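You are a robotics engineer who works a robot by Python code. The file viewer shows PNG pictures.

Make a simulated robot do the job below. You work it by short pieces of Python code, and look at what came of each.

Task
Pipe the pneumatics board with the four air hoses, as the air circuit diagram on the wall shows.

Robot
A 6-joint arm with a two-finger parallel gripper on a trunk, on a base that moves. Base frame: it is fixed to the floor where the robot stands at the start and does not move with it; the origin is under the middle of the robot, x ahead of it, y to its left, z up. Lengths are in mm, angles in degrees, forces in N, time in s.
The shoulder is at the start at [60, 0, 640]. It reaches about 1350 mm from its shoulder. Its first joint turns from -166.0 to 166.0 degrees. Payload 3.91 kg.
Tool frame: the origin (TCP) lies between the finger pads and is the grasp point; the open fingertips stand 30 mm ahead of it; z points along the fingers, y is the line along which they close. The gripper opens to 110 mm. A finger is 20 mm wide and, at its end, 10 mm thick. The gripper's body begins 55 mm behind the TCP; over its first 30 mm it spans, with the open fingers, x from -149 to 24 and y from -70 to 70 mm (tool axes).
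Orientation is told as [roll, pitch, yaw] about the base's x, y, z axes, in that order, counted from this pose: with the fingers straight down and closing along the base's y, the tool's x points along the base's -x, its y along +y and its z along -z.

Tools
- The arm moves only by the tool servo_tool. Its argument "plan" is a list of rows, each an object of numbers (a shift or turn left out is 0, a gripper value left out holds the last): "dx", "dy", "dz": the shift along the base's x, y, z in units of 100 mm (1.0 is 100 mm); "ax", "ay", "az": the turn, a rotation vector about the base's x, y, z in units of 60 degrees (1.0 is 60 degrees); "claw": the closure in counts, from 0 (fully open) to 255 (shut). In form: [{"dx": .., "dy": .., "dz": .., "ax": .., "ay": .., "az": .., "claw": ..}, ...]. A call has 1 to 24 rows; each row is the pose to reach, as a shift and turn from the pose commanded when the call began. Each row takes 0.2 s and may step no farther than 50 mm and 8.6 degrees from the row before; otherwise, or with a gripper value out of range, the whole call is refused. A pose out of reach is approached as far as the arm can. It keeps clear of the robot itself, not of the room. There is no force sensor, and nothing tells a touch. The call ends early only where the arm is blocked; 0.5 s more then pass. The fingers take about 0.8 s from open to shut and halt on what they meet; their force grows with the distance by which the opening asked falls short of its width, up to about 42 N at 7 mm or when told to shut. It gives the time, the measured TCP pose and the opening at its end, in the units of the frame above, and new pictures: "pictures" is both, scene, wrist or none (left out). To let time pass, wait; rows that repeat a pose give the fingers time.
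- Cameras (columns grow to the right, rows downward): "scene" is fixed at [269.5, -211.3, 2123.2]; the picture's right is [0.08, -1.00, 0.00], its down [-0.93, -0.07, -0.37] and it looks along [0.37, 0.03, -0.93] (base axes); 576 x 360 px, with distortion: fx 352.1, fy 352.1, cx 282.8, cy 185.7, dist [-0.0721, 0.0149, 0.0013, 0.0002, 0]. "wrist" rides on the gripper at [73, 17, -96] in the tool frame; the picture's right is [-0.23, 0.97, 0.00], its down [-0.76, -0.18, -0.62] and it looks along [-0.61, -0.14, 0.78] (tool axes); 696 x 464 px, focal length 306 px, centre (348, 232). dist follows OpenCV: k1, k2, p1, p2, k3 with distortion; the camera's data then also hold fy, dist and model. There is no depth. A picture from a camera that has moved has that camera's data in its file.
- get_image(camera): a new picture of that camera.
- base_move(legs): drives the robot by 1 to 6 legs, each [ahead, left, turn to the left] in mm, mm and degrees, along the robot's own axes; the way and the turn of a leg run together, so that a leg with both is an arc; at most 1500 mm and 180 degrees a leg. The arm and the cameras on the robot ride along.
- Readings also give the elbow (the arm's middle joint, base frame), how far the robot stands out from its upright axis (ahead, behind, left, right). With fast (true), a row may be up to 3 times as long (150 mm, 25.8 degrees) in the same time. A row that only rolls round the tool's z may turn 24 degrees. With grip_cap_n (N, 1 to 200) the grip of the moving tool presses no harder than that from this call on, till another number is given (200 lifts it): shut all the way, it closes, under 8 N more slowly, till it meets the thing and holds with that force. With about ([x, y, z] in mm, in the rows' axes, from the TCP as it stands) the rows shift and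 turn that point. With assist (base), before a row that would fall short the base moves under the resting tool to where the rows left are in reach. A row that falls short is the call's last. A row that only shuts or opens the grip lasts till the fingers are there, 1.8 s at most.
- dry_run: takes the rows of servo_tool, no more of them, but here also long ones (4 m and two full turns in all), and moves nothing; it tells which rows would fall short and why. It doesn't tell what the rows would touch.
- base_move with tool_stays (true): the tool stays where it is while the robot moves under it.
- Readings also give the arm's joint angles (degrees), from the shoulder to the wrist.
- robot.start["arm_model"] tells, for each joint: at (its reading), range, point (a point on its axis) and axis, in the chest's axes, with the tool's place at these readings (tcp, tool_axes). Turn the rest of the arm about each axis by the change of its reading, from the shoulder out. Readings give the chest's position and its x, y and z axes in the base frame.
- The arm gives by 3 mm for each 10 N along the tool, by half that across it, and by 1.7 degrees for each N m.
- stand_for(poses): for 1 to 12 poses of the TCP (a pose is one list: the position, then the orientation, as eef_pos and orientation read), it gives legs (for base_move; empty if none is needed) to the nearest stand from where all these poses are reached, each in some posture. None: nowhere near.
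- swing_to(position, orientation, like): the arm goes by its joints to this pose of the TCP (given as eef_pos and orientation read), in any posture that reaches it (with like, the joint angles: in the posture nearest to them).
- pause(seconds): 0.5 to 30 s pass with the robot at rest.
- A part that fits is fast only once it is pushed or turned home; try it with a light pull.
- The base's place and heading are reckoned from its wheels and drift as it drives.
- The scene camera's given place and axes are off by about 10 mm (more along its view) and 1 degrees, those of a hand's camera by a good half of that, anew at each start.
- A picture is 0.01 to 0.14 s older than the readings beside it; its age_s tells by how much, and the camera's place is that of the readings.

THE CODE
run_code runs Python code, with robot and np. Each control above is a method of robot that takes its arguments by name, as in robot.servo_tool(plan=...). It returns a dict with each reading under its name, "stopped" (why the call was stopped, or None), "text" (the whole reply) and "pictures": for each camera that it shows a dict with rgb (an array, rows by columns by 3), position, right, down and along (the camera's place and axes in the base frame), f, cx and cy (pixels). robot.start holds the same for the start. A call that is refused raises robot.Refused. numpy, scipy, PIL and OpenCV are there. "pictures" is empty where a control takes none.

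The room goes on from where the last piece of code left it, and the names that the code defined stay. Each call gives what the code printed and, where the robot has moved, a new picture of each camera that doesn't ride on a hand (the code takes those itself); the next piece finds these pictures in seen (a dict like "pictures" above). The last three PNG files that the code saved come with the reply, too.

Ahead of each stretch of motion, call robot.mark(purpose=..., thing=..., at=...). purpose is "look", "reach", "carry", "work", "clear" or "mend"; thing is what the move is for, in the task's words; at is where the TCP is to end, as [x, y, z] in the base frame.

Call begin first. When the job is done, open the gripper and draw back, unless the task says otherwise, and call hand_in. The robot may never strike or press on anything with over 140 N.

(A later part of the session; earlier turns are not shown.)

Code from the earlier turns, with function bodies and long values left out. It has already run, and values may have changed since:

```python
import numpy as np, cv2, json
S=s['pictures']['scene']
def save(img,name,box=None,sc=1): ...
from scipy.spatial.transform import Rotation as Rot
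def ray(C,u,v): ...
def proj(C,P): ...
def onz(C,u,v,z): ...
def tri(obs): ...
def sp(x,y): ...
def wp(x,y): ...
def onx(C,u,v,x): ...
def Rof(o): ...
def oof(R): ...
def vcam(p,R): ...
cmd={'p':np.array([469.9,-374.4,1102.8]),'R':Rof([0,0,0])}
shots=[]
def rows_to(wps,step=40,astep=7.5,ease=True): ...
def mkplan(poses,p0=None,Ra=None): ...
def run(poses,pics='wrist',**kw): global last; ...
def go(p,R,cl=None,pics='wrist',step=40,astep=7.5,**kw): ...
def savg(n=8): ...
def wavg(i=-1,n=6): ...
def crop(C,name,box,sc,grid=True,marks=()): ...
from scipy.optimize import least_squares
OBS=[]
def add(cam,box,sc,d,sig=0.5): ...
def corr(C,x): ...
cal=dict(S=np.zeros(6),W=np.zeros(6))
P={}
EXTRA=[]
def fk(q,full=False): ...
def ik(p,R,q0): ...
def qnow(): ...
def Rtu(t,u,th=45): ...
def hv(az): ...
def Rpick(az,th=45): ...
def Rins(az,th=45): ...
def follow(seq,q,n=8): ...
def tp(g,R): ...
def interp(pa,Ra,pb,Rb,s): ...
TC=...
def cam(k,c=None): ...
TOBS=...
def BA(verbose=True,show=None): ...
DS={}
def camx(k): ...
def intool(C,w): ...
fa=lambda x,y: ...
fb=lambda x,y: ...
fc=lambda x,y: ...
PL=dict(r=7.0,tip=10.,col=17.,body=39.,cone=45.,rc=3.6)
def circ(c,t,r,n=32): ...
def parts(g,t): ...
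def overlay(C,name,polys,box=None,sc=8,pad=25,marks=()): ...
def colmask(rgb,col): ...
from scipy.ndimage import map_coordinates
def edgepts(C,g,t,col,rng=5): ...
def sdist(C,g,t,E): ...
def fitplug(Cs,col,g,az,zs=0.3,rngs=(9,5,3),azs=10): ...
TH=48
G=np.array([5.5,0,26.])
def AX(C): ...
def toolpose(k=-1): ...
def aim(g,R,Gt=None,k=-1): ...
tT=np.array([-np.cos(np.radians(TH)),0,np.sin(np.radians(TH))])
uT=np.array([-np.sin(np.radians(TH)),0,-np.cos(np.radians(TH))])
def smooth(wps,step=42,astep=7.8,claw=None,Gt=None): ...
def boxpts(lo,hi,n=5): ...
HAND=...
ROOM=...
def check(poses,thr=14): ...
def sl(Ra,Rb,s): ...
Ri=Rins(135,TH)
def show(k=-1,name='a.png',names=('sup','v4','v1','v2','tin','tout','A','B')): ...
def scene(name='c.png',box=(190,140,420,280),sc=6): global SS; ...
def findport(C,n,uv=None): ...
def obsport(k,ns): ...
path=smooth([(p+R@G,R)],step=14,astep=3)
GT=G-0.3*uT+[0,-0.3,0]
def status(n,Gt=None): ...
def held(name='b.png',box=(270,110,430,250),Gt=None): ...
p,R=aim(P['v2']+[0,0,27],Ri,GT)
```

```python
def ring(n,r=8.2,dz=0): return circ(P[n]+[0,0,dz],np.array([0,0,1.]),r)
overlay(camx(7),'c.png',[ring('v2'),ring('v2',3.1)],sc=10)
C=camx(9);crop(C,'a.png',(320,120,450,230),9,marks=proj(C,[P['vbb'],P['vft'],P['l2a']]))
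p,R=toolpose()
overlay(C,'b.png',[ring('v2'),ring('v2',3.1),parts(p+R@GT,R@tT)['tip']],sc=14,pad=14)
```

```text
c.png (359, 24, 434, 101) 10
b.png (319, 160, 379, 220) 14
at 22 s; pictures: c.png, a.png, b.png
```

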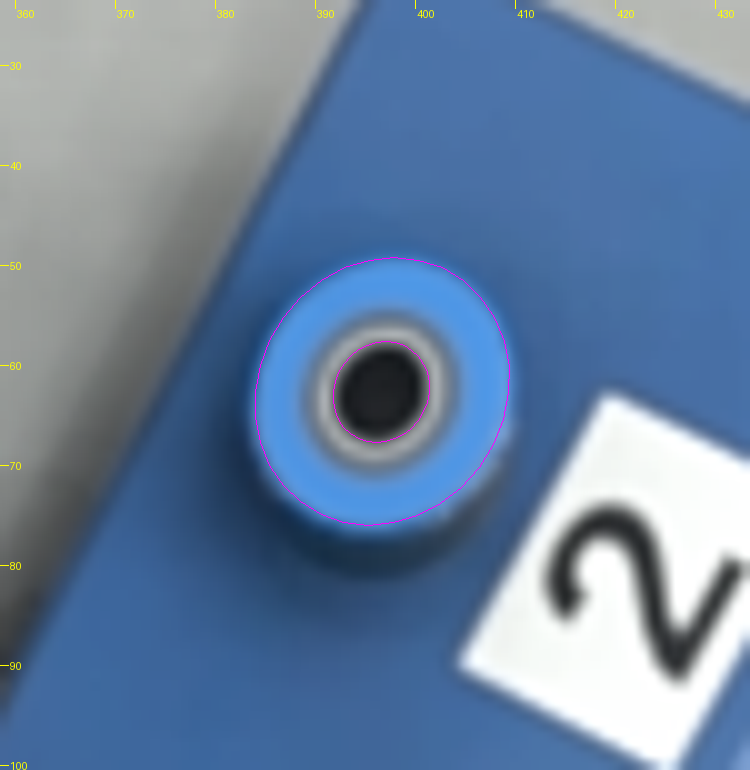

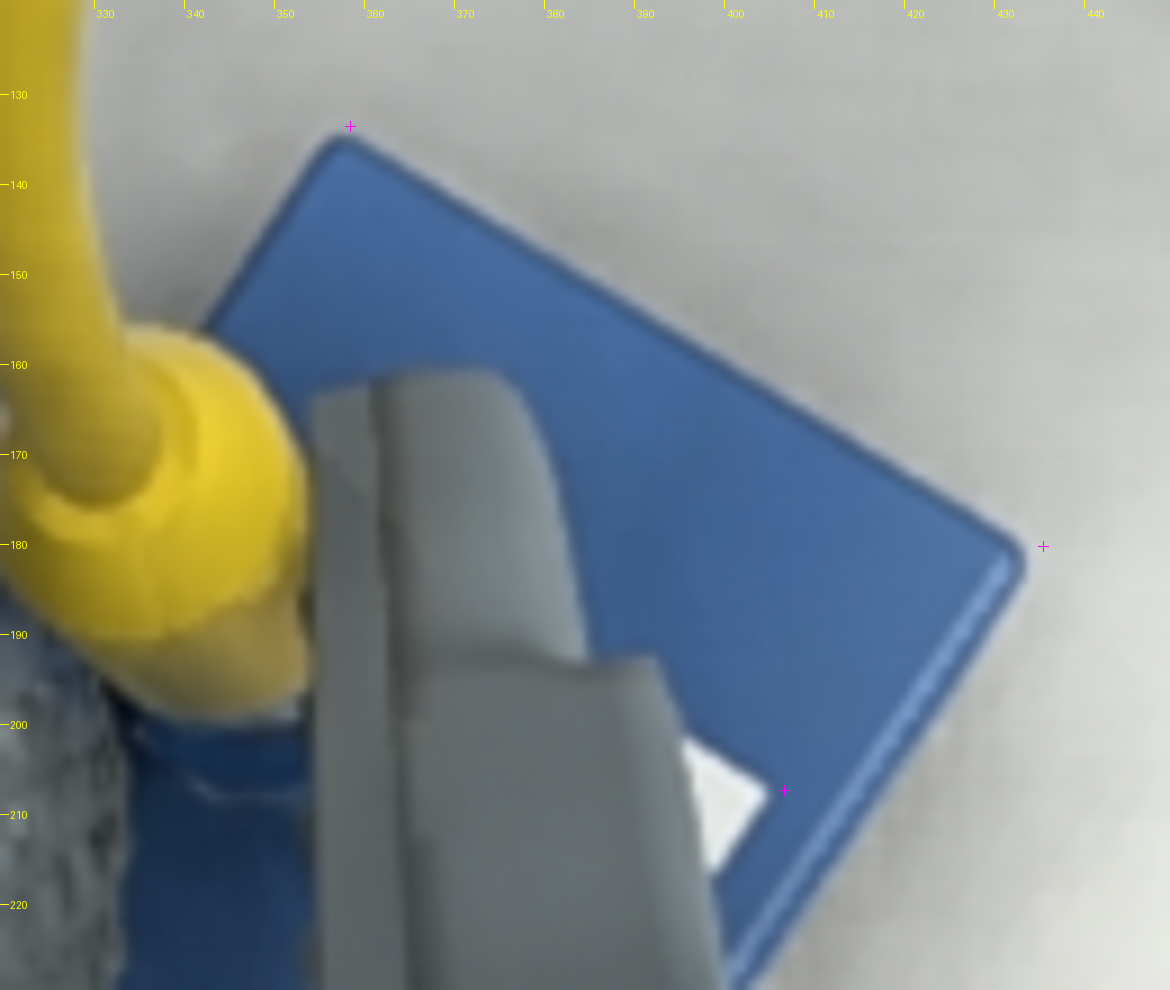

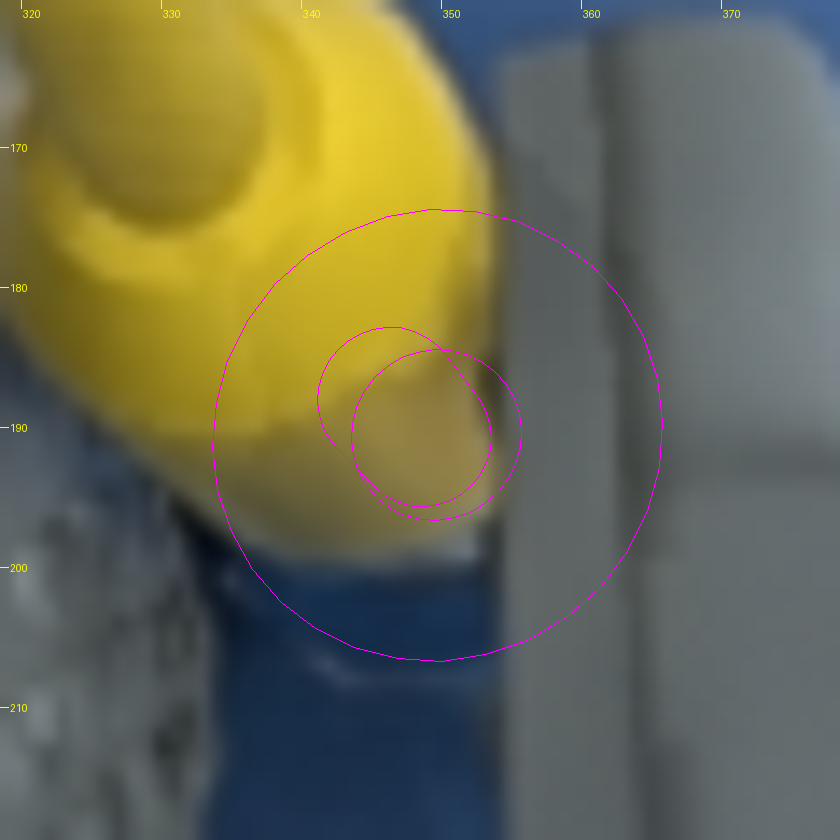

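```python
robot.mark(purpose='work',thing='yellow plug, push home in hand valve port 2',at=tp(P['v2']+[0,0,17],Ri).tolist())
p,R=cmd['p'].copy(),cmd['R']
run([(p+[0,0,z],R,None) for z in (-2.5,-5,-7)]);wavg();status('v2');held()
```

```text
t 23.1 pos [765.0, -224.7, 951.9] cmd [ 765.1 -227.2  943.8] ori [0.3, 42.8, 135.0] cmd [  0.  42. 135.] open 12.5 q [11.7, 3.6, 0.0, 104.4, -35.9, 40.1, -125.2]
shot 10
G rel port: cam [ 0.2 -2.  19.1] eef [ 0.6  0.6 21.6] cmd [ 0.7 -1.6 13.1] axis [0.007, -0.01, -1.0]
b.png (270, 110, 430, 250) 7
at 23 s; pictures: scene, b.png
```

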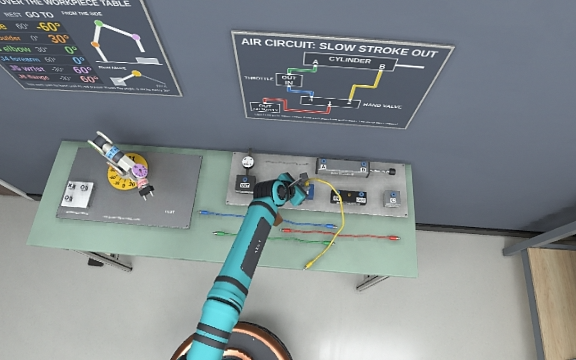

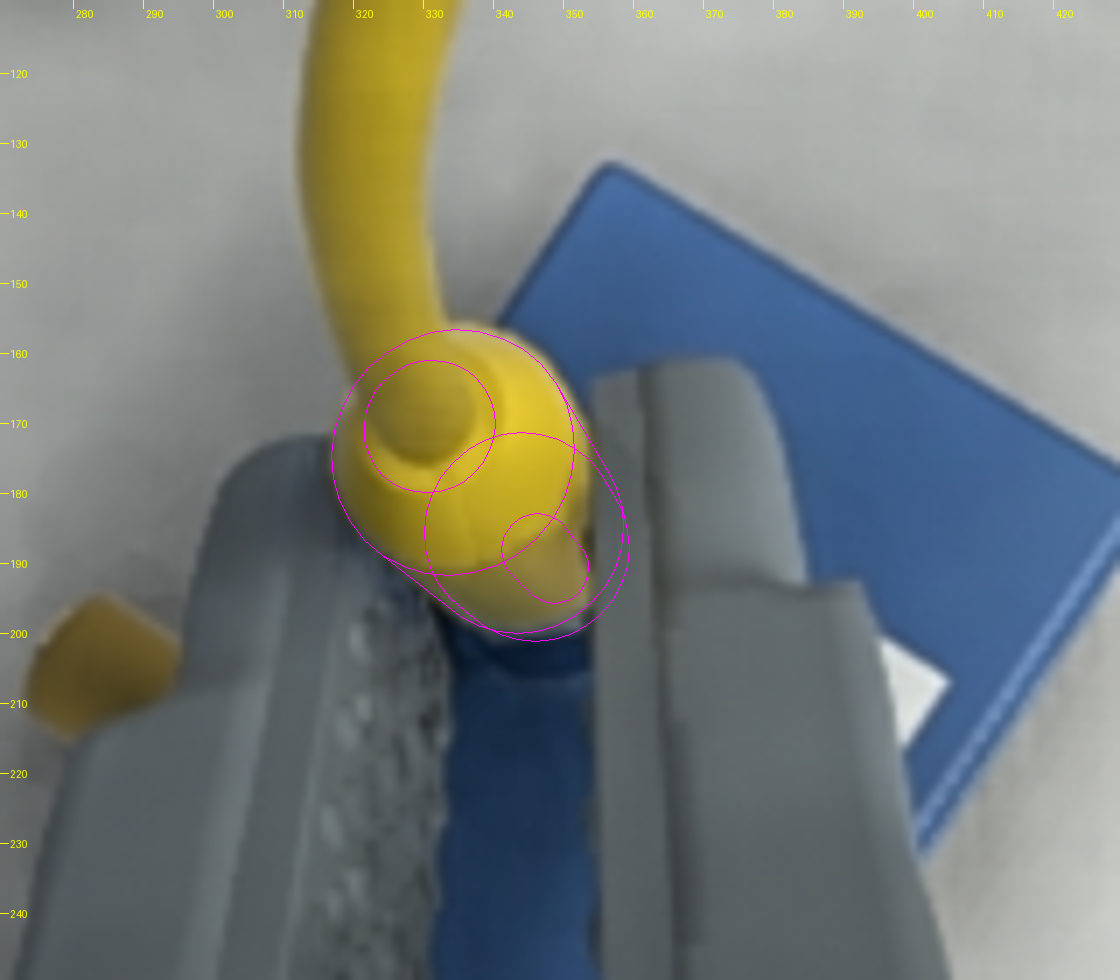

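```python
def track(k0,k1,X,half=9):
    """follow small patches round known points from picture k0 to k1 and solve the camera's shift"""
    A,B=camx(k0),camx(k1);ua=proj(A,X);ga=cv2.cvtColor(shots[k0]['rgb'],cv2.COLOR_RGB2GRAY);gb=cv2.cvtColor(shots[k1]['rgb'],cv2.COLOR_RGB2GRAY)
    ub,st,_=cv2.calcOpticalFlowPyrLK(ga,gb,np.float32(ua),np.float32(proj(B,X)),winSize=(2*half+1,)*2,maxLevel=1,flags=cv2.OPTFLOW_USE_INITIAL_FLOW)
    return ua,ub
def feats(k,zs):
    g=cv2.cvtColor(shots[k]['rgb'],cv2.COLOR_RGB2GRAY);m=np.zeros_like(g);m[10:255,10:690]=255;m[150:,230:425]=0;m[:160,295:375]=0
    return cv2.goodFeaturesToTrack(g,40,0.03,12,mask=m)[:,0]
p,R=cmd['p'].copy(),cmd['R']
run([(p+[0,0,z],R,None) for z in (-1.5,-3)]);wavg();status('v2');held()
X=[P['vbb'],P['vft'],P['l2a'],P['tin'],P['thbb'],P['inl']]
for a,b in((9,10),(10,11)):
    ua,ub=track(a,b,X);print(np.round(ub-ua,2).tolist())
show()
```

```text
t 24.0 pos [763.2, -225.5, 946.9] cmd [ 765.1 -227.2  940.8] ori [0.3, 42.7, 135.0] cmd [  0.  42. 135.] open 12.5 q [11.7, 3.7, 0.0, 104.7, -36.1, 39.9, -124.9]
shot 11
G rel port: cam [-0.  -0.9 17. ] eef [-1.2 -0.2 16.5] cmd [ 0.7 -1.6 10.1] axis [0.004, -0.01, -1.0]
b.png (270, 110, 430, 250) 7
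[[-0.67, -1.86], [1.02, -1.24], [0.12, -0.65], [1.17, -3.42], [0.55, -2.81], [1.69, -2.95]]
[[-1.14, -3.01], [0.84, -1.92], [0.04, -1.19], [2.57, -7.27], [0.96, -5.07], [2.91, -5.58]]
at 24 s; pictures: scene, b.png, a.png
```

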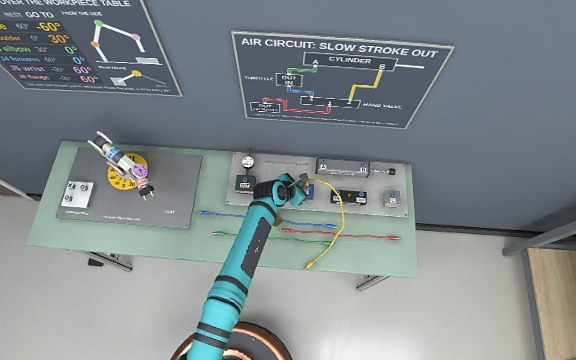

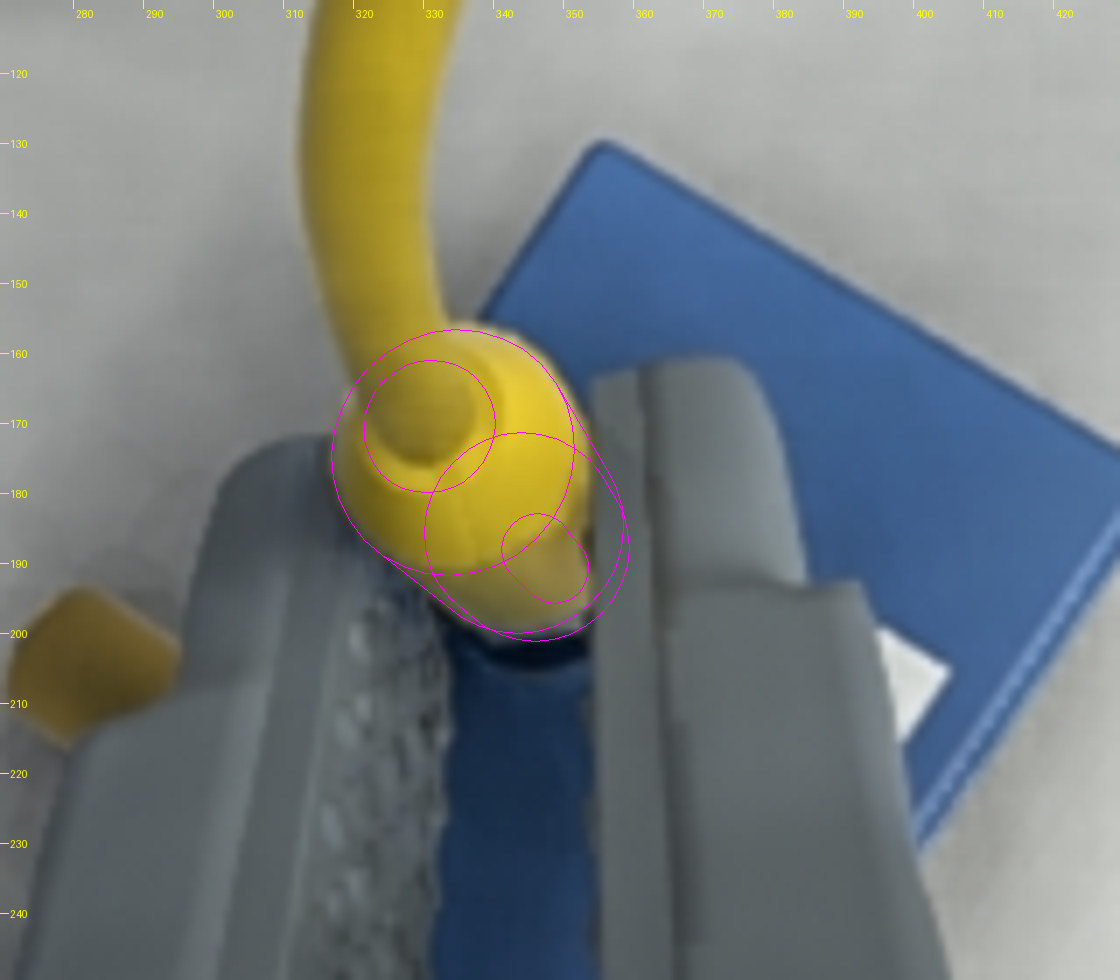

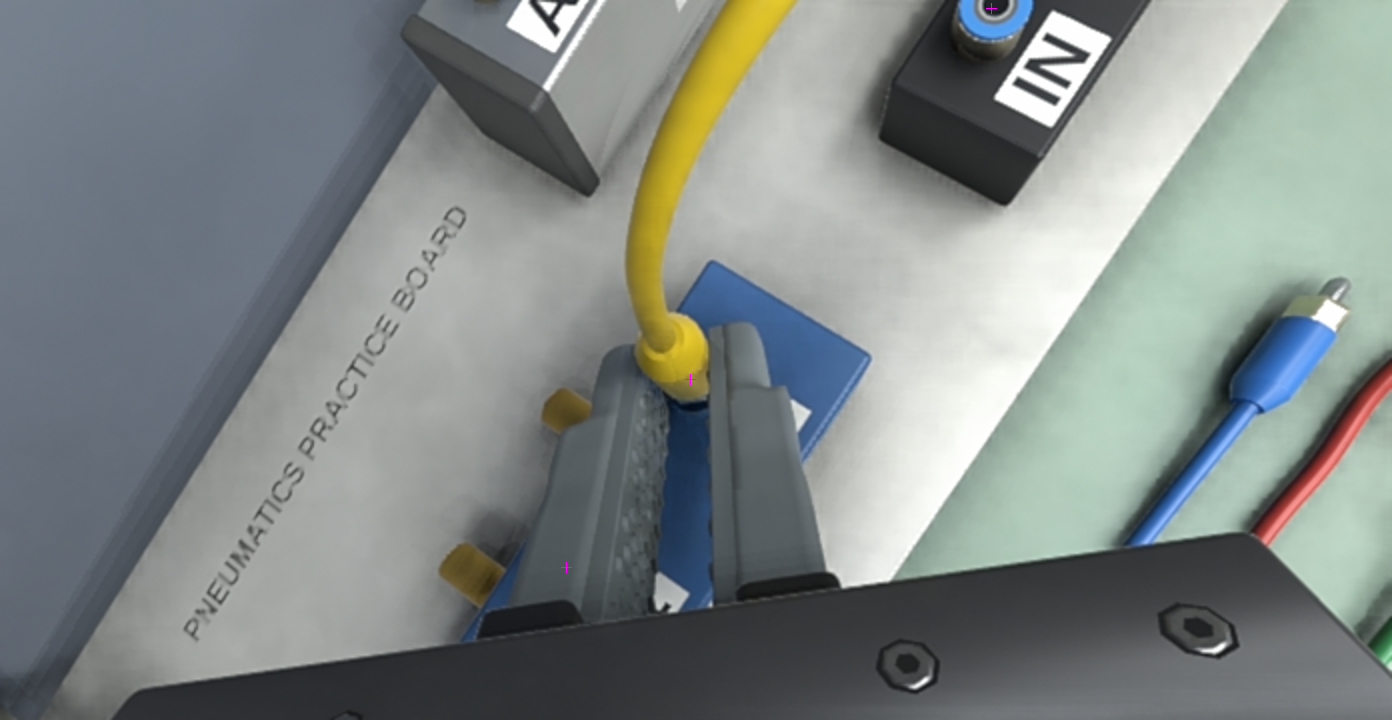

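```python
def relmove(k0,k1,X):
    X=np.array(X);A=camx(k0);ua=proj(A,X);ok=(ua[:,0]>8)&(ua[:,0]<688)&(ua[:,1]>8);X=X[ok]
    ua,ub=track(k0,k1,X);T=cam('T')
    s=least_squares(lambda x:np.r_[(proj(corr(A,x),X)-ub).ravel()/.15,x[3:]/.4,x[:3]/10],np.zeros(6),loss='soft_l1')
    def Gp(C): R=AX(C)@AX(T).T;return C['position']+R@(GT-T['position'])
    d=Gp(corr(A,s.x))-Gp(corr(A,np.zeros(6)));print(k0,k1,'G moved',np.round(d,2).tolist(),'rot',np.round(s.x[3:],2).tolist(),'res',np.round(np.abs(s.fun[:-6]).max()*.15,2));return d
p,R=cmd['p'].copy(),cmd['R']
run([(p+[0,0,z],R,None) for z in (-1.5,-3)]);wavg();status('v2');held()
C=camx(11);X=[P['vbb'],P['vft'],P['thbb'],P['inl'],onz(C,295,97,869.5),onz(C,502,101,869.5),onz(C,202,16,914),onz(C,270,50,914),onz(C,228,108,869.5),onz(C,96,315,869.5)]
for a in(9,10,11): relmove(a,a+1,X)
```

```text
t 24.5 pos [763.1, -225.4, 946.8] cmd [ 765.1 -227.2  937.8] ori [0.3, 42.9, 134.8] cmd [  0.  42. 135.] open 12.5 q [11.7, 3.7, 0.0, 104.8, -36.4, 39.7, -124.6]
shot 12
G rel port: cam [ 0.8 -0.6 16.3] eef [-1.3 -0.2 16.5] cmd [ 0.7 -1.6  7.1] axis [0.008, -0.013, -1.0]
b.png (270, 110, 430, 250) 7
9 10 G moved [-0.07, 0.26, -2.97] rot [0.52, 0.01, -0.0] res 0.24
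10 11 G moved [-0.04, 0.05, -3.99] rot [-0.05, 0.07, 0.02] res 0.16
11 12 G moved [-0.07, 0.04, -0.01] rot [0.14, -0.06, -0.03] res 0.18
at 25 s; pictures: scene, b.png
```

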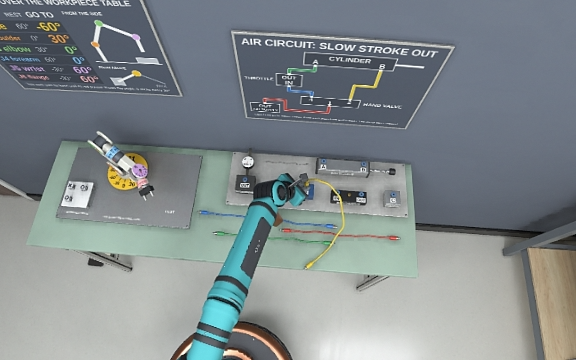

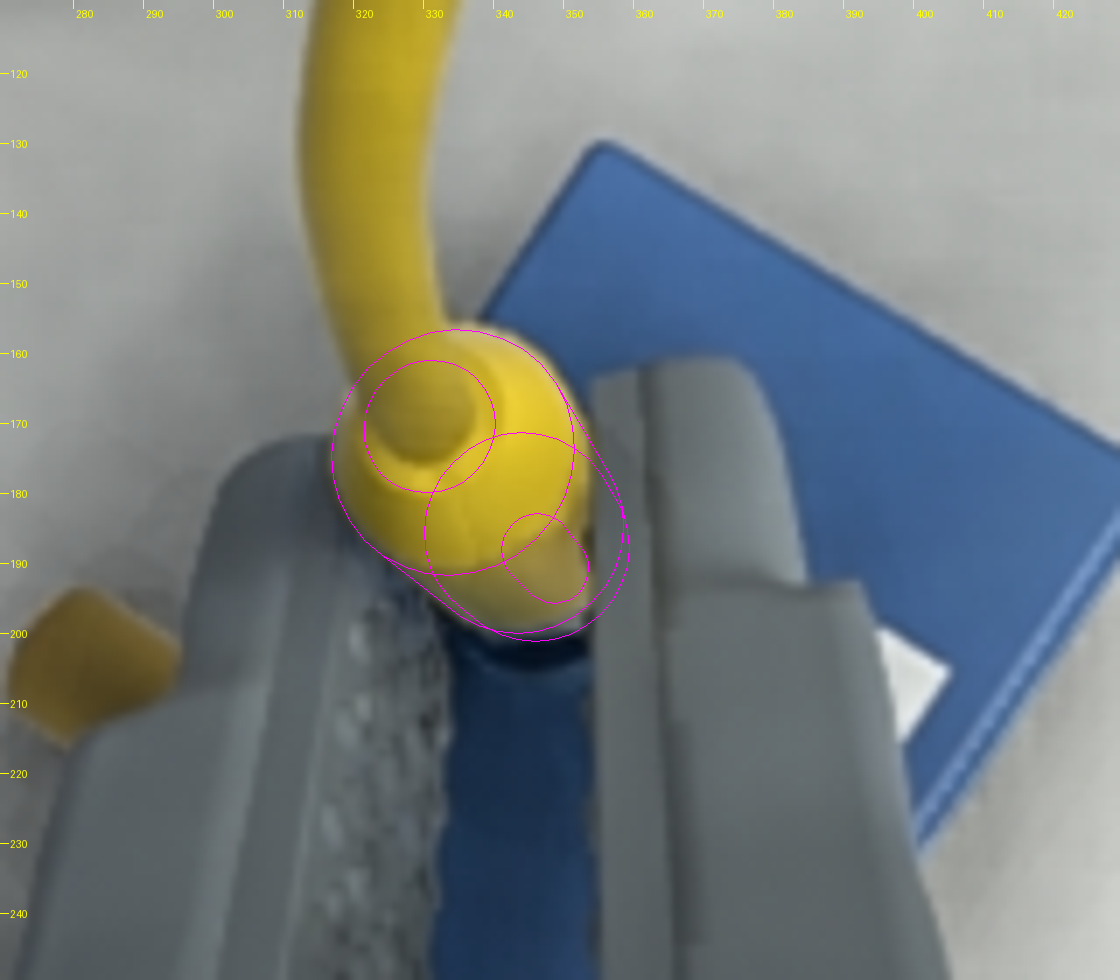

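```python
p,R=cmd['p'].copy(),cmd['R']
run([(p+[0,0,z],R,None) for z in (6,10,12.5)]);wavg();status('v2');relmove(12,13,X);scene(box=(230,140,420,300))
```

```text
t 25.4 pos [763.6, -225.8, 947.3] cmd [ 765.1 -227.2  950.3] ori [0.5, 41.6, 135.0] cmd [  0.  42. 135.] open 12.5 q [11.9, 3.8, 0.0, 104.2, -34.5, 40.9, -126.5]
shot 13
G rel port: cam [ 2.  -0.4 16.3] eef [-1.1 -0.3 16.5] cmd [ 0.7 -1.6 19.6] axis [-0.011, 0.002, -1.0]
12 13 G moved [0.06, -0.08, -0.04] rot [-0.98, 0.28, 0.18] res 0.13
at 25 s; pictures: scene, c.png
```

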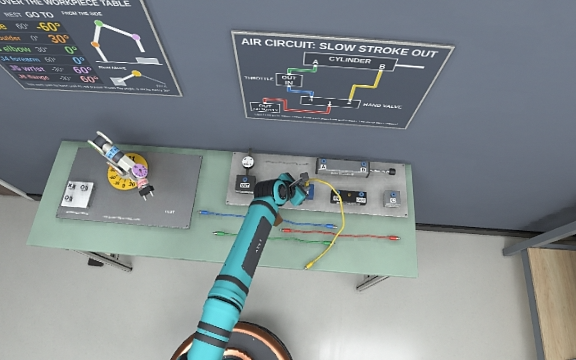

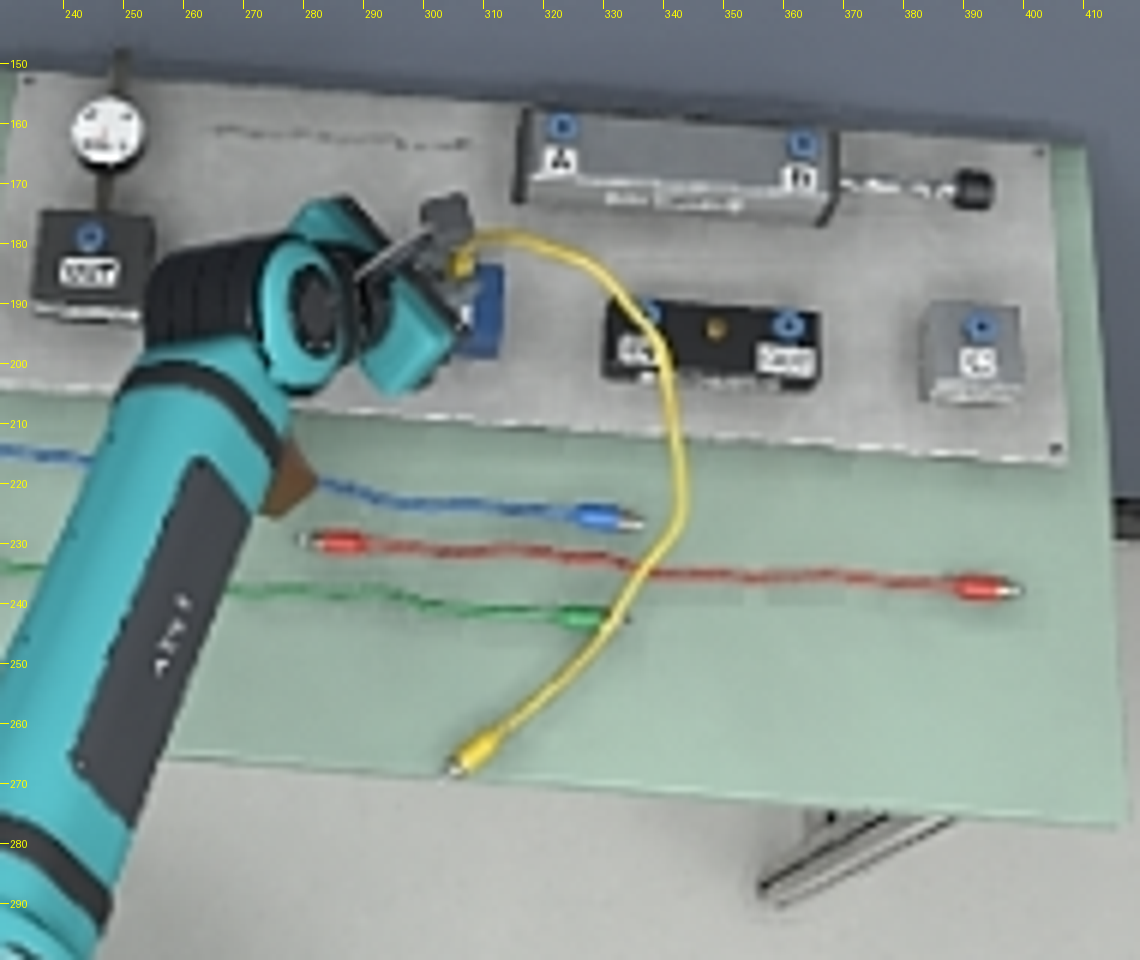

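```python
Cs3=[intool(cam('S'),shots[i]) for i in(0,1,3)]
Es=[np.array([(288,130),(420,143),(565,165),(577,185),(565,275),(410,275),(280,262),(268,240)])/10+[310,195]-.5,
np.array([(305,203),(320,193),(525,190),(540,205),(572,345),(555,410),(540,420),(345,428),(325,415),(295,270)])/9+[275,180]-.5,
np.array([(185,243),(295,198),(345,228),(355,255),(338,385),(228,421),(163,392),(160,350)])/8+[130,180]-.5]
sg=np.array([[i,j,k] for i in(-1,1) for j in(-1,1) for k in(-1,1)])
def gbox(x): return x[:3]+Rot.from_euler('y',x[6],degrees=True).apply(sg*x[3:6])
def ff(x):
    r=[]
    for j,(C,E) in enumerate(zip(Cs3,Es)):
        h=cv2.convexHull((proj(C,gbox(x))+x[7+2*j:9+2*j]).astype(np.float32)*100)
        r+=[cv2.pointPolygonTest(h,(float(u*100),float(v*100)),True)/100-.4 for u,v in E]
    return np.r_[r,x[7:]/1.5]
x0=np.r_[-130,0,-85,16,31,30,0,np.zeros(6)]
s=least_squares(lambda d:ff(x0+d-10),np.ones(13)*10,diff_step=1e-2);x=x0+s.x-10;print(x,np.abs(s.fun).max());print(gbox(x))
tip=onz(cam('S'),230+448/6-.5,140+773/6-.5,865);bk=onz(cam('S'),230+497/6-.5,140+737/6-.5,865);print(tip,bk,np.degrees(np.arctan2(*(tip-bk)[1::-1])))
gR=bk+(tip-bk)/np.linalg.norm(tip-bk)*17;print(gR)
q=follow([('pick',gR,Rpick(128,50))]+[(a,P['B']+[0,0,17],Rins(a,50)) for a in (120,130,140,150)],qnow(),5)
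ROOM['plugv2']=(P['v2']-[7,7,0],P['v2']+[7,7,36])
for th in (48,51):
  for a in (110,115,120,125,130,140):
    R=Rins(a,th);print(th,a,end=' ');p=tp(P['B']+[0,0,16],R);res={}
    for hn,H in HAND.items():
        X_=p+H@R.T
        for rn,(lo,hi) in ROOM.items():
            dd=np.maximum(np.array(lo)-X_,X_-np.array(hi));d=(np.linalg.norm(np.maximum(dd,0),axis=1)+np.minimum(dd.max(1),0)).min()
            if d<18 and hn!='tips':res[hn+'-'+rn]=round(float(d))
    print(res)
```

```text
[-118.3   11.2  -87.7   18.4   37.    27.9  -21.7   -0.1    0.1    0.4
    1.    -1.3    0.4] 1.3736740874945879
[[-125.   -25.8 -120.4]
 [-145.6  -25.8  -68.5]
 [-125.    48.2 -120.4]
 [-145.6   48.2  -68.5]
 [ -90.9  -25.8 -106.9]
 [-111.5  -25.8  -54.9]
 [ -90.9   48.2 -106.9]
 [-111.5   48.2  -54.9]]
[ 490.7 -259.4  865. ] [ 514.3 -286.4  865. ] 131.18054291424048
[ 503.2 -273.6  865. ]
   pick [  36.8   12.4  102.9   12.7  113.2 -165. ] min q5 54.0 elbow [ 197.8 -102.3 1209.5]
   120 [  22.9   22.7   77.8  -30.4   50.  -129.2] min q5 50.0 elbow [ 309.8 -104.9 1169.5]
   130 [  24.5   21.3   79.9  -23.4   44.2 -142.7] min q5 44.0 elbow [ 294.8 -106.4 1176. ]
   140 [  26.3   20.4   81.2  -13.7   40.1 -158.9] min q5 40.0 elbow [ 283.7 -109.9 1180. ]
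   150 [  28.2   20.    81.7   -1.9   38.3 -177.2] min q5 38.0 elbow [ 276.9 -115.7 1181.6]
48 110 {'gopro-valve': 16, 'gopro-cyl': -9, 'gopro-pA': 2, 'gopro-plugv2': 14, 'body-wall': -6}
48 115 {'gopro-valve': 18, 'gopro-thr': 13, 'gopro-cyl': -6, 'gopro-ptin': 14, 'gopro-pA': 13, 'gopro-plugv2': 14, 'body-wall': 0}
48 120 {'gopro-valve': 18, 'gopro-thr': 6, 'gopro-cyl': 2, 'gopro-ptin': 7, 'gopro-plugv2': 14, 'body-wall': 5}
48 125 {'gopro-valve': 16, 'gopro-thr': 0, 'gopro-cyl': 13, 'gopro-ptin': 4, 'gopro-plugv2': 13, 'body-wall': 12}
48 130 {'gopro-valve': 16, 'gopro-thr': 0, 'gopro-ptin': 2, 'gopro-plugv2': 15, 'body-wall': 18}
48 140 {'gopro-thr': 0, 'gopro-ptin': 2}
51 110 {'gopro-cyl': -3, 'gopro-pA': 5, 'gopro-plugv2': 16, 'body-wall': -7}
51 115 {'gopro-cyl': -3, 'gopro-pA': 16, 'gopro-plugv2': 16, 'body-wall': -2}
51 120 {'gopro-thr': 12, 'gopro-cyl': 6, 'gopro-ptin': 13, 'gopro-plugv2': 16, 'body-wall': 3}
51 125 {'gopro-thr': 9, 'gopro-cyl': 17, 'gopro-ptin': 10, 'gopro-plugv2': 15, 'body-wall': 9}
51 130 {'gopro-thr': 9, 'gopro-ptin': 8, 'gopro-plugv2': 16, 'body-wall': 15}
51 140 {'gopro-thr': 9, 'gopro-ptin': 6}
at 25 s; pictures: none, as the robot has not moved
```

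```python
HAND['gopro']=np.vstack([np.array([-118.3,11,-87.7])+Rot.from_euler('y',-21.7,degrees=True).apply(boxpts((-20,-39,-29),(20,39,29),7)),[[-135,0,-55],[-135,20,-55]]])
HAND['cam']=boxpts((58,2,-115),(90,33,-84),3)
def setTH(th):
    global TH,tT,uT,G
    TH=th;tT=np.array([-np.cos(np.radians(TH)),0,np.sin(np.radians(TH))]);uT=np.array([-np.sin(np.radians(TH)),0,-np.cos(np.radians(TH))]);G=np.array([10,0,30.])+6*uT
setTH(49)
def gnow(): return cmd['p']+cmd['R']@G
Rp=Rpick(126,TH);Rn=cmd['R'];g0=gnow();zb=-Rn[:,2]
robot.mark(purpose='clear',thing='yellow plug in hand valve port 2',at=(cmd['p']+zb*45).tolist())
pre=gR-hv(126)*35+[0,0,75]
rel=[(cmd['p']+[0,0,-2.5],Rn,181)]
run(rel,pics='none')
path=smooth([(g0+zb*45,Rn),((660,-215,1015),sl(Rn,Rp,.3)),((560,-285,990),sl(Rn,Rp,.85)),(pre,Rp)]);check(path)
print(robot.dry_run(plan=mkplan(path))['text'])
```

```text
t 26.2 pos [766.1, -225.6, 947.9] cmd [ 765.1 -227.2  947.8] ori [0.1, 41.8, 135.2] cmd [  0.  42. 135.] open 31.4 q [12.1, 3.7, 0.0, 104.3, -34.0, 40.2, -127.1]
14 rows; near: {('tips', 'plugv2'): (-2.2, 0)}
q min [  11.1   -1.7   88.4  -34.    41.6 -162.1] max [  38.    13.   104.    14.   120.5 -126.9] maxstep [2.8 2.2 3.  9.3 8.3 7.7]
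would fall short: row 11, 12, 13, 14 (row 11: the arm would meet the robot's body; short by 24.0 mm and 8.0 degrees; no clear posture reaches the last pose from here; it does with the base 0.0 mm ahead and -300.0 to the left; it does with the tool turned by [-9.0, -24.0, -16.0] degrees about the base axes; with assist the robot looks for a place from which the rows are in reach)
at 26 s; pictures: scene
```

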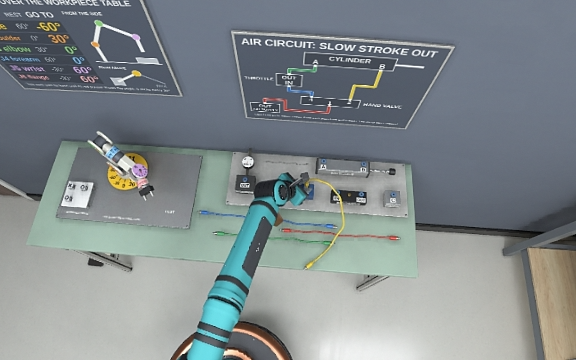

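```python
for dy in (150,200,250,300):
  for a in (126,135):
    R=Rpick(a,TH);d=np.array([0,dy,0])
    ps=[(tp(np.array([660,-215,1015])+d,sl(Rn,R,.3)),sl(Rn,R,.3),None),(tp(pre+d+[0,0,20],R),R,None),(tp(gR+d,R),R,None)]
    print(dy,a,robot.dry_run(plan=mkplan(ps))['text'][:130], ik(tp(gR+d,R),R,np.array([10,10,100,20,100,-140.])))
```

```text
150 126 would fall short: row 2, 3 (row 2: the arm would meet the robot's body; short by 35.0 mm and 13.0 degrees; no clear posture reache [  25.8    4.7  112.2   22.   107.2 -153.8]
150 135 would fall short: row 2, 3 (row 2: the arm would meet the robot's body; short by 51.0 mm and 19.0 degrees; no clear posture reache [  23.5    5.7  111.    17.1  109.4 -159.7]
200 126 would fall short: row 2, 3 (row 2: the arm would meet the robot's body; short by 20.0 mm and 8.0 degrees; another posture of the a [  21.3    2.9  114.4   25.   105.3 -150.2]
200 135 would fall short: row 2, 3 (row 2: the arm would meet the robot's body; short by 39.0 mm and 15.0 degrees; no clear posture reache [  19.1    4.1  113.    20.3  107.8 -155.9]
250 126 would fall short: row 2 (row 2: the arm would meet the robot's body; short by 5.0 mm and 2.0 degrees; another posture of the arm r [  16.6    1.4  116.1   28.1  103.3 -146.4]
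250 135 would fall short: row 2, 3 (row 2: the arm would meet the robot's body; short by 26.0 mm and 10.0 degrees; another posture of the  [  14.4    2.8  114.5   23.6  106.1 -151.9]
300 126 every row is in reach [  11.7    0.2  117.3   31.2  101.  -142.6]
300 135 would fall short: row 2, 3 (row 2: the arm would meet the robot's body; short by 14.0 mm and 5.0 degrees; another posture of the a [   9.6    1.8  115.6   26.8  104.1 -147.9]
at 26 s; pictures: scene
```

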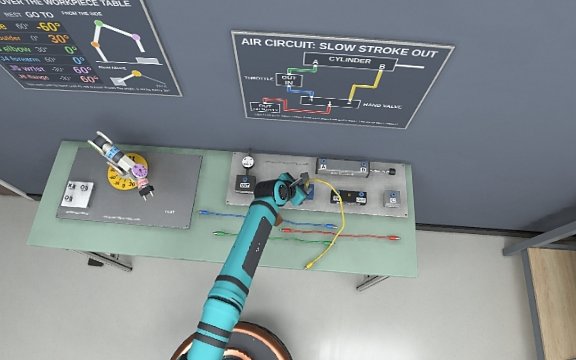

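```python
path=smooth([(g0+zb*45,Rn),((690,-205,1010),sl(Rn,Rp,.25))]);check(path)
run(path);wavg()
robot.mark(purpose='reach',thing='yellow air hose, loose plug',at=tp(gR,Rp).tolist())
r=robot.base_move(legs=[[0,-330,0]],tool_stays=True);print(r['text']);last=r
Sn=r['pictures']['scene'];print({k:v for k,v in Sn.items() if k!='rgb'})
w=robot.get_image(camera='wrist')['pictures']['wrist'];w['tcp']=np.array(r['eef_pos']);w['R']=Rof(r['orientation']);shots.append(w);wavg()
show(-2,'a.png');show(-1,'b.png')
```

```text
6 rows; near: {('tips', 'plugv2'): (-4.6, 0)}
q min [  10.6   -0.5   96.1  -34.    41.3 -145. ] max [  14.7    3.   104.1   -9.8   67.6 -126.9] maxstep [1.4 2.1 2.7 8.2 6.9 6.6]
t 28.2 pos [681.9, -192.6, 1033.9] cmd [ 680.2 -195.3 1032.8] ori [-1.3, 19.2, 132.5] cmd [ -1.5  19.3 132.5] open 31.4 q [14.4, -0.8, 0.0, 95.9, -10.0, 68.1, -144.7]
shot 14
clock: 35.2
eef_pos: [679.6, -194.5, 1033.6]
orientation: [-1.2, 19.1, 132.3]
opening: 31.4
joint angles: [-17.9, 0.2, 0.0, 94.9, -17.5, 76.0, -111.9]
elbow: [103.7, -316.0, 1234.3]
robot x, y, heading: [-2.9, -326.0, -0.0]
stands out: [724.0, 305.0, 305.0, 305.0]
chest position: [59.7, -329.3, 639.2]
chest axes: [[1.0, -0.0037, -0.003], [0.0037, 1.0, -0.0004], [0.003, 0.0004, 1.0]]
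{'position': array([ 269.5, -211.3, 2123.2]), 'right': array([ 0.1, -1. ,  0. ]), 'down': array([-0.9, -0.1, -0.4]), 'along': array([ 0.4,  0. , -0.9]), 'f': 352.1, 'cx': 282.8, 'cy': 185.7, 'fy': 352.1, 'dist': array([-0.1,  0. ,  0. ,  0. ,  0. ]), 'model': 'radial', 'age_s': 0.103}
at 35 s; pictures: scene, a.png, b.png
```

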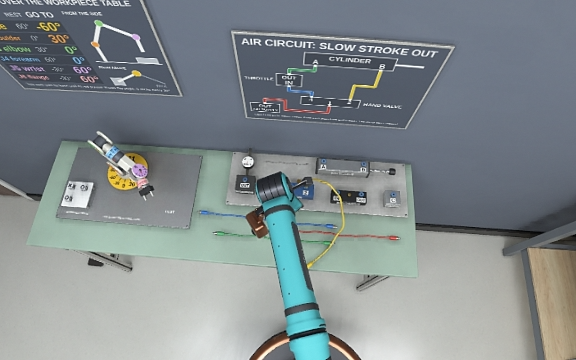

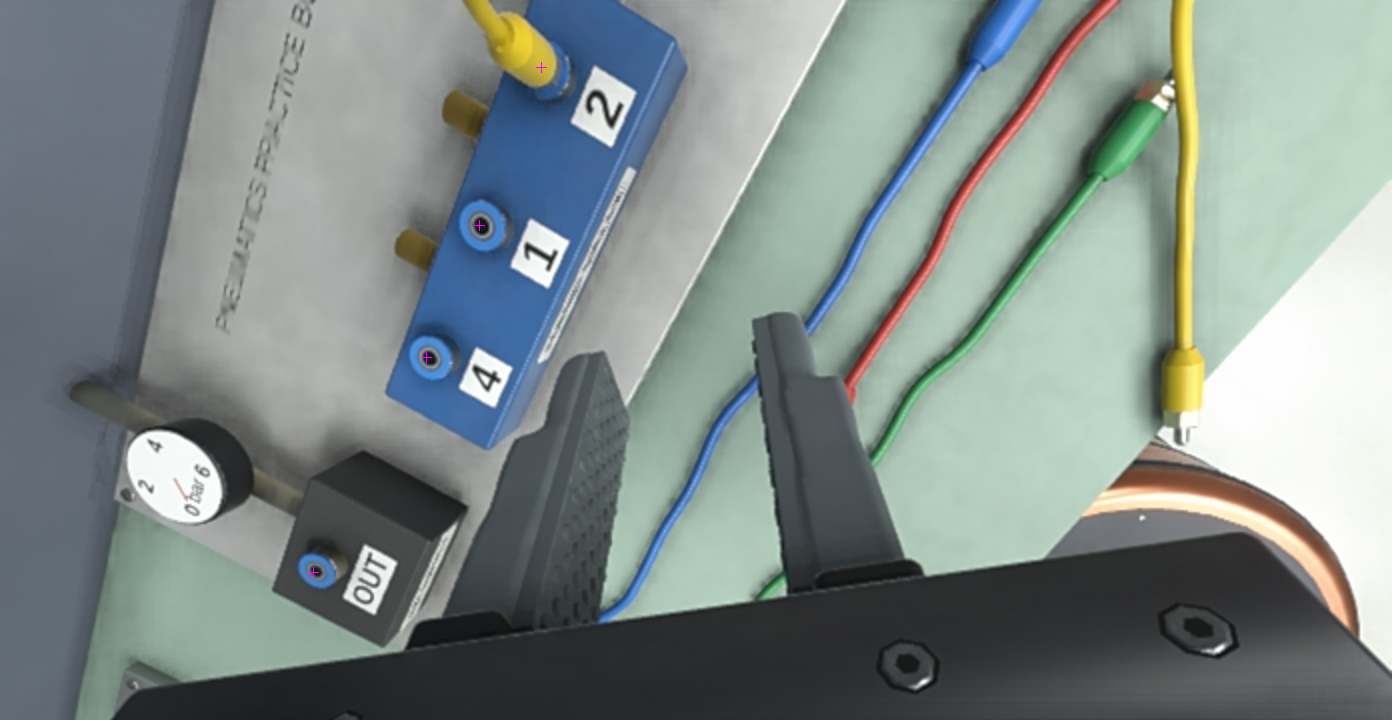

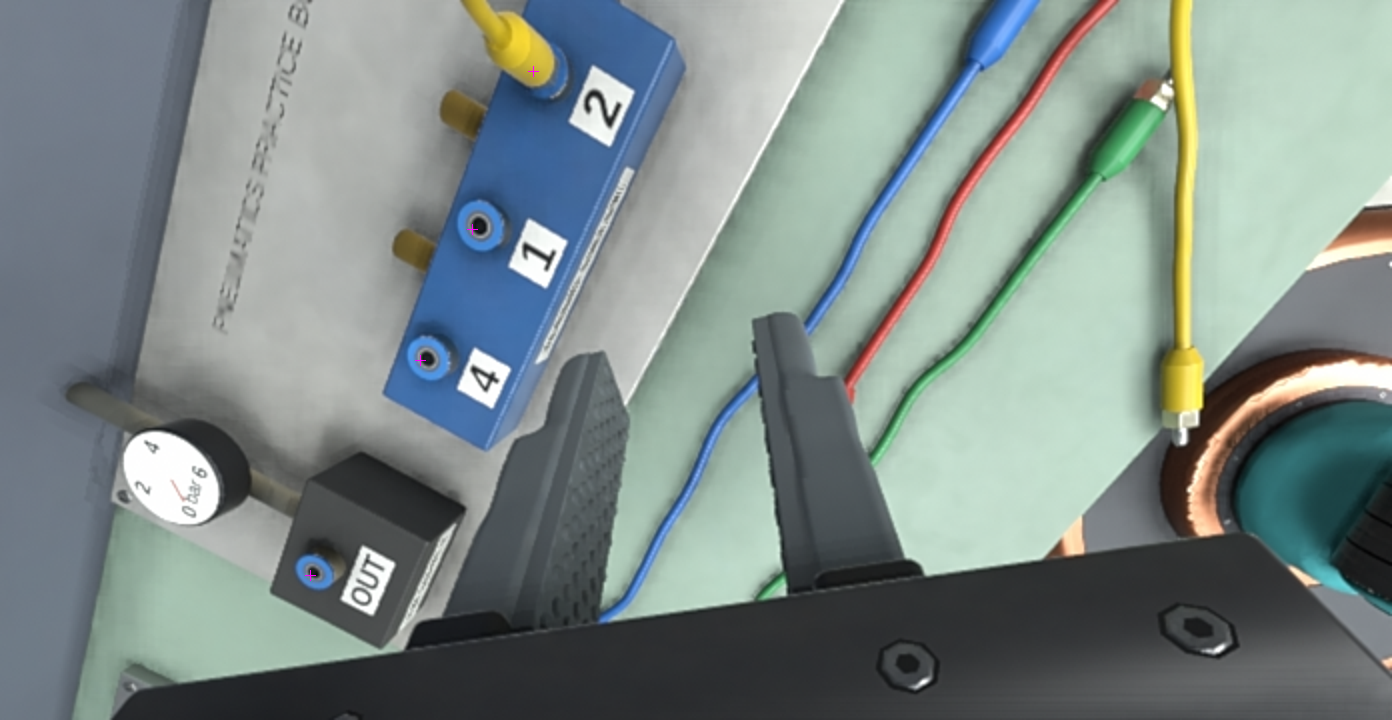

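```python
CH=np.array(r['chest position']);CA=np.array(r['chest axes']).T
cal['B']=np.zeros(3);KB=15
def cam(k,c=None):
    c=c or cal
    if k=='T': return corr(TC,c['W'])
    if k=='S': return corr(S,c['S'])
    C=corr(shots[k],c['W'])
    if k>=KB:
        b=c['B'];Rz=Rot.from_euler('z',b[2],degrees=True).as_matrix();o=np.array([0,-330,0.])
        C['position']=o+Rz@(C['position']-o)+[b[0],b[1],0]
        for a in('right','down','along'):C[a]=Rz@C[a]
    return C
def BA(show=()):
    names=sorted({o[1] for o in OBS if sum(q[1]==o[1] for q in OBS)>1})
    for n in names:
        if n not in P: P[n]=tri([(cam(o[0]),o[2],o[3]) for o in OBS if o[1]==n])[0]
    ks=sorted({o[0] for o in OBS if o[0]!='S'})
    x0=np.concatenate([cal['S'],cal['W'],cal['B']]+[DS.get(k,np.zeros(6)) for k in ks]+[P[n] for n in names]); off=15+6*len(ks)
    idx={n:i for i,n in enumerate(names)}
    grp={k:[o for o in OBS if o[0]==k and o[1] in idx] for k in ['S']+ks}
    def f(x):
        c=dict(S=x[:6],W=x[6:12],B=x[12:15]); X=x[off:].reshape(-1,3); Q={n:X[i] for n,i in idx.items()}
        r=[x[:6]/[8,8,15,.8,.8,.8],x[6:12]/[4,4,6,.5,.5,.5],x[12:15]/[4,4,.3],x[15:off]/np.tile([.8,.8,.8,.15,.15,.15],len(ks))]
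        for k in ['S']+ks:
            C=cam(k,c)
            if k!='S': j=ks.index(k); C=corr(C,x[15+6*j:21+6*j])
            oo=grp[k]
            if oo: r.append(((proj(C,[Q[o[1]] for o in oo])-[[o[2],o[3]] for o in oo])/np.array([[o[4]] for o in oo])).ravel())
        CC={k:cam(k,c) for k in 'ST'}
        for k,X,u,v,sg in TOBS: r.append((proj(CC[k],X)[0]-[u,v])/sg)
        for e in EXTRA: r.append(np.atleast_1d(e(Q)))
        return np.concatenate(r)
    s=least_squares(f,x0,loss='soft_l1',f_scale=2,max_nfev=8)
    x=s.x; cal['S']=x[:6];cal['W']=x[6:12];cal['B']=x[12:15]
    for j,k in enumerate(ks): DS[k]=x[15+6*j:21+6*j]
    cov=np.linalg.inv(s.jac.T@s.jac); sd=np.sqrt(np.diag(cov))
    for i,n in enumerate(names):
        P[n]=x[off+3*i:off+3+3*i]
    for i,n in enumerate(names):
        if n in show: print(n,P[n],'+-',sd[off+3*i:off+3+3*i],[(o[0],round(float(np.linalg.norm(proj(camx(o[0]),P[n])[0]-o[2:4])),1)) for o in OBS if o[1]==n])
    print('rms',round(np.sqrt(np.mean(s.fun**2)),2),'W',np.round(cal['W'],2).tolist(),'B',np.round(cal['B'],2).tolist(),'last',np.round(DS[ks[-1]],2).tolist())
obsport(14,['v1','v4','sup']);obsport(15,['v1','v4','sup'])
add(14,(0,0),2,dict(gauge=(175,475),scBL=(127,495),l2=(603,106),tsB=(133,685),sout=(371,581),yRt=(1183,442),gRb=(1102,177)),.6)
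add(15,(0,0),2,dict(gauge=(172,476),scBL=(125,496),l2=(601,106),tsB=(132,686),sout=(368,581),yRt=(1181,444),gRb=(1101,177)),.6)
OBS[:]=[o for o in OBS if o[1] not in('yRt','gRb')]
BA(show=['v1','v4','sup','B','A'])
C=camx(15)
g,az=fitplug([C],'y',onz(C,591,192,865.2),130)
overlay(C,'a.png',parts(g,hv(az)).values(),sc=12,pad=14)
```

```text
v1 pred [239.2 112.4] found [240.18, 112.62] dia mm [5.7 6.4]
v4 pred [212.6 178.2] found [214.28, 178.69] dia mm [5.6 6.2]
sup pred [156.5 285.6] found [157.68, 285.2] dia mm [5.1 6. ]
v1 pred [236. 114.] found [239.13, 112.59] dia mm [5.9 6.5]
v4 pred [210.  179.8] found [213.29, 178.91] dia mm [5.8 6.2]
sup pred [154.7 287.3] found [156.5, 285.74] dia mm [5.1 6. ]
A [ 887.4 -299.2  925.1] +- [2.1 0.9 1.3] [('S', 0.3), (1, 0.1), (2, 0.3)]
B [ 889.5 -449.7  925.1] +- [2.1 1.4 1.4] [(1, 0.2), ('S', 0.2)]
sup [786.  -14.9 920.4] +- [1.  0.9 1. ] [(2, 0.2), ('S', 0.3), (14, 0.2), (15, 0.1)]
v1 [ 779.1 -185.6  915. ] +- [0.7 0.5 0.9] [('S', 0.1), (1, 0.2), (2, 0.2), (7, 0.1), (14, 0.2), (15, 0.6)]
v4 [ 778.6 -130.5  915. ] +- [0.8 0.5 0.9] [('S', 0.3), (1, 0.1), (2, 0.1), (14, 0.6), (15, 0.9)]
rms 0.62 W [3.29, 0.35, 6.88, -0.1, -0.48, -0.16] B [0.07, 0.01, 0.09] last [-0.07, -0.01, -0.03, 0.09, -0.23, -0.13]
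plug [506.29, -274.23, 865.15, 135.28, 0.44] [53] rms px 0.75
a.png (565, 156, 615, 236) 12
at 35 s; pictures: a.png
```

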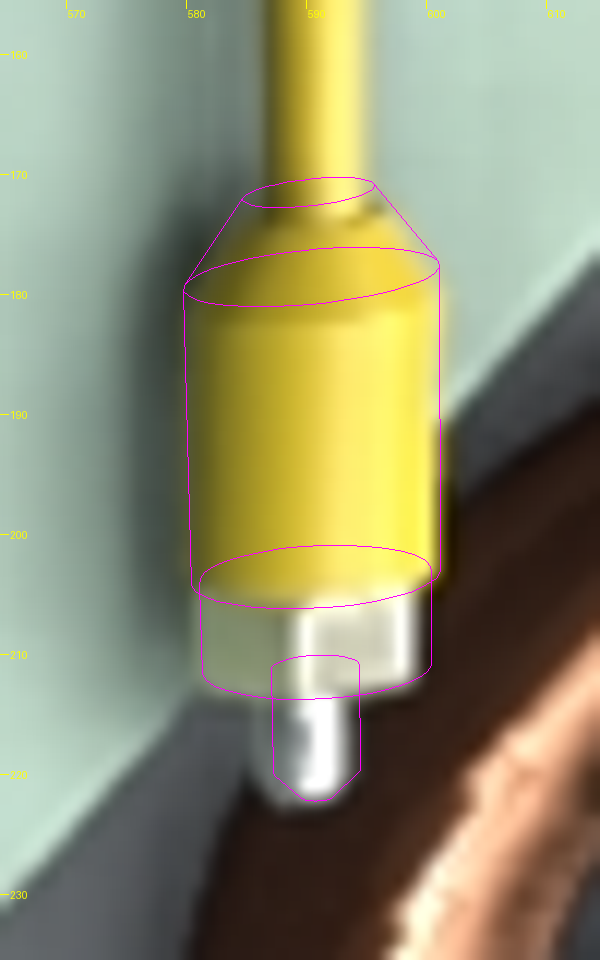

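```python
PL.update(body=37.6,cone=43.8,r=6.9)
g,az=fitplug([C],'y',g,az,rngs=(4,3))
gR=g.copy();azp=132;Rp=Rpick(azp,TH)
p,R=aim(gR-hv(azp)*12+[0,0,34],Rp);Rn=cmd['R']
path=smooth([((590,-255,985),sl(Rn,Rp,.6)),(gR-hv(azp)*22+[0,0,65],sl(Rn,Rp,.95)),(p+R@G,Rp)]);check(path)
print(robot.dry_run(plan=mkplan(path+[(tp(gR,Rp),Rp,None)]))['text'])
```

```text
plug [506.44, -274.49, 865.13, 135.65, 0.1] [51] rms px 0.68
11 rows; near: {}
q min [ -16.3   -1.3   94.8  -13.7   76.9 -142.7] max [   8.2    1.   112.7   30.1  106.4 -114.4] maxstep [3.2 1.2 3.5 6.8 3.8 3.9]
every row is in reach
at 35 s; pictures: scene
```

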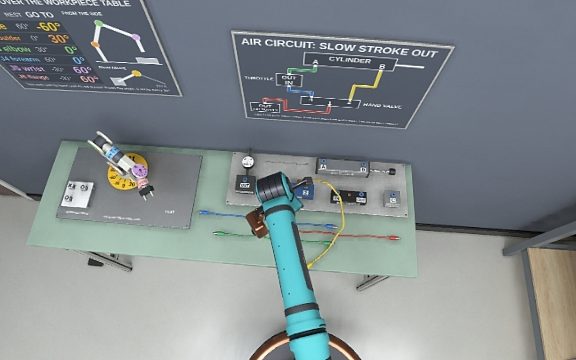

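```python
run(path);wavg()
Cn=camx(len(shots)-1)
g1,a1=fitplug([Cn],'y',gR,az,rngs=(12,6,3))
g2,a2=fitplug([C,Cn],'y',gR,az,zs=3,rngs=(8,5,3))
overlay(Cn,'b.png',parts(g2,hv(a2)).values(),sc=8,pad=30);show()
```

```text
t 38.0 pos [523.5, -295.6, 919.5] cmd [ 525.2 -296.9  919.8] ori [0.3, -49.2, 131.9] cmd [ -0. -49. 132.] open 31.4 q [8.0, 0.6, 0.0, 113.0, 30.1, 105.6, -142.5]
shot 16
plug [499.38, -269.31, 865.18, 133.31, 0.03] [60] rms px 0.24
plug [505.65, -274.6, 864.65, 138.8, -0.01] [48, 42] rms px 1.28
b.png (279, 62, 383, 170) 8
at 38 s; pictures: scene, b.png, a.png
```

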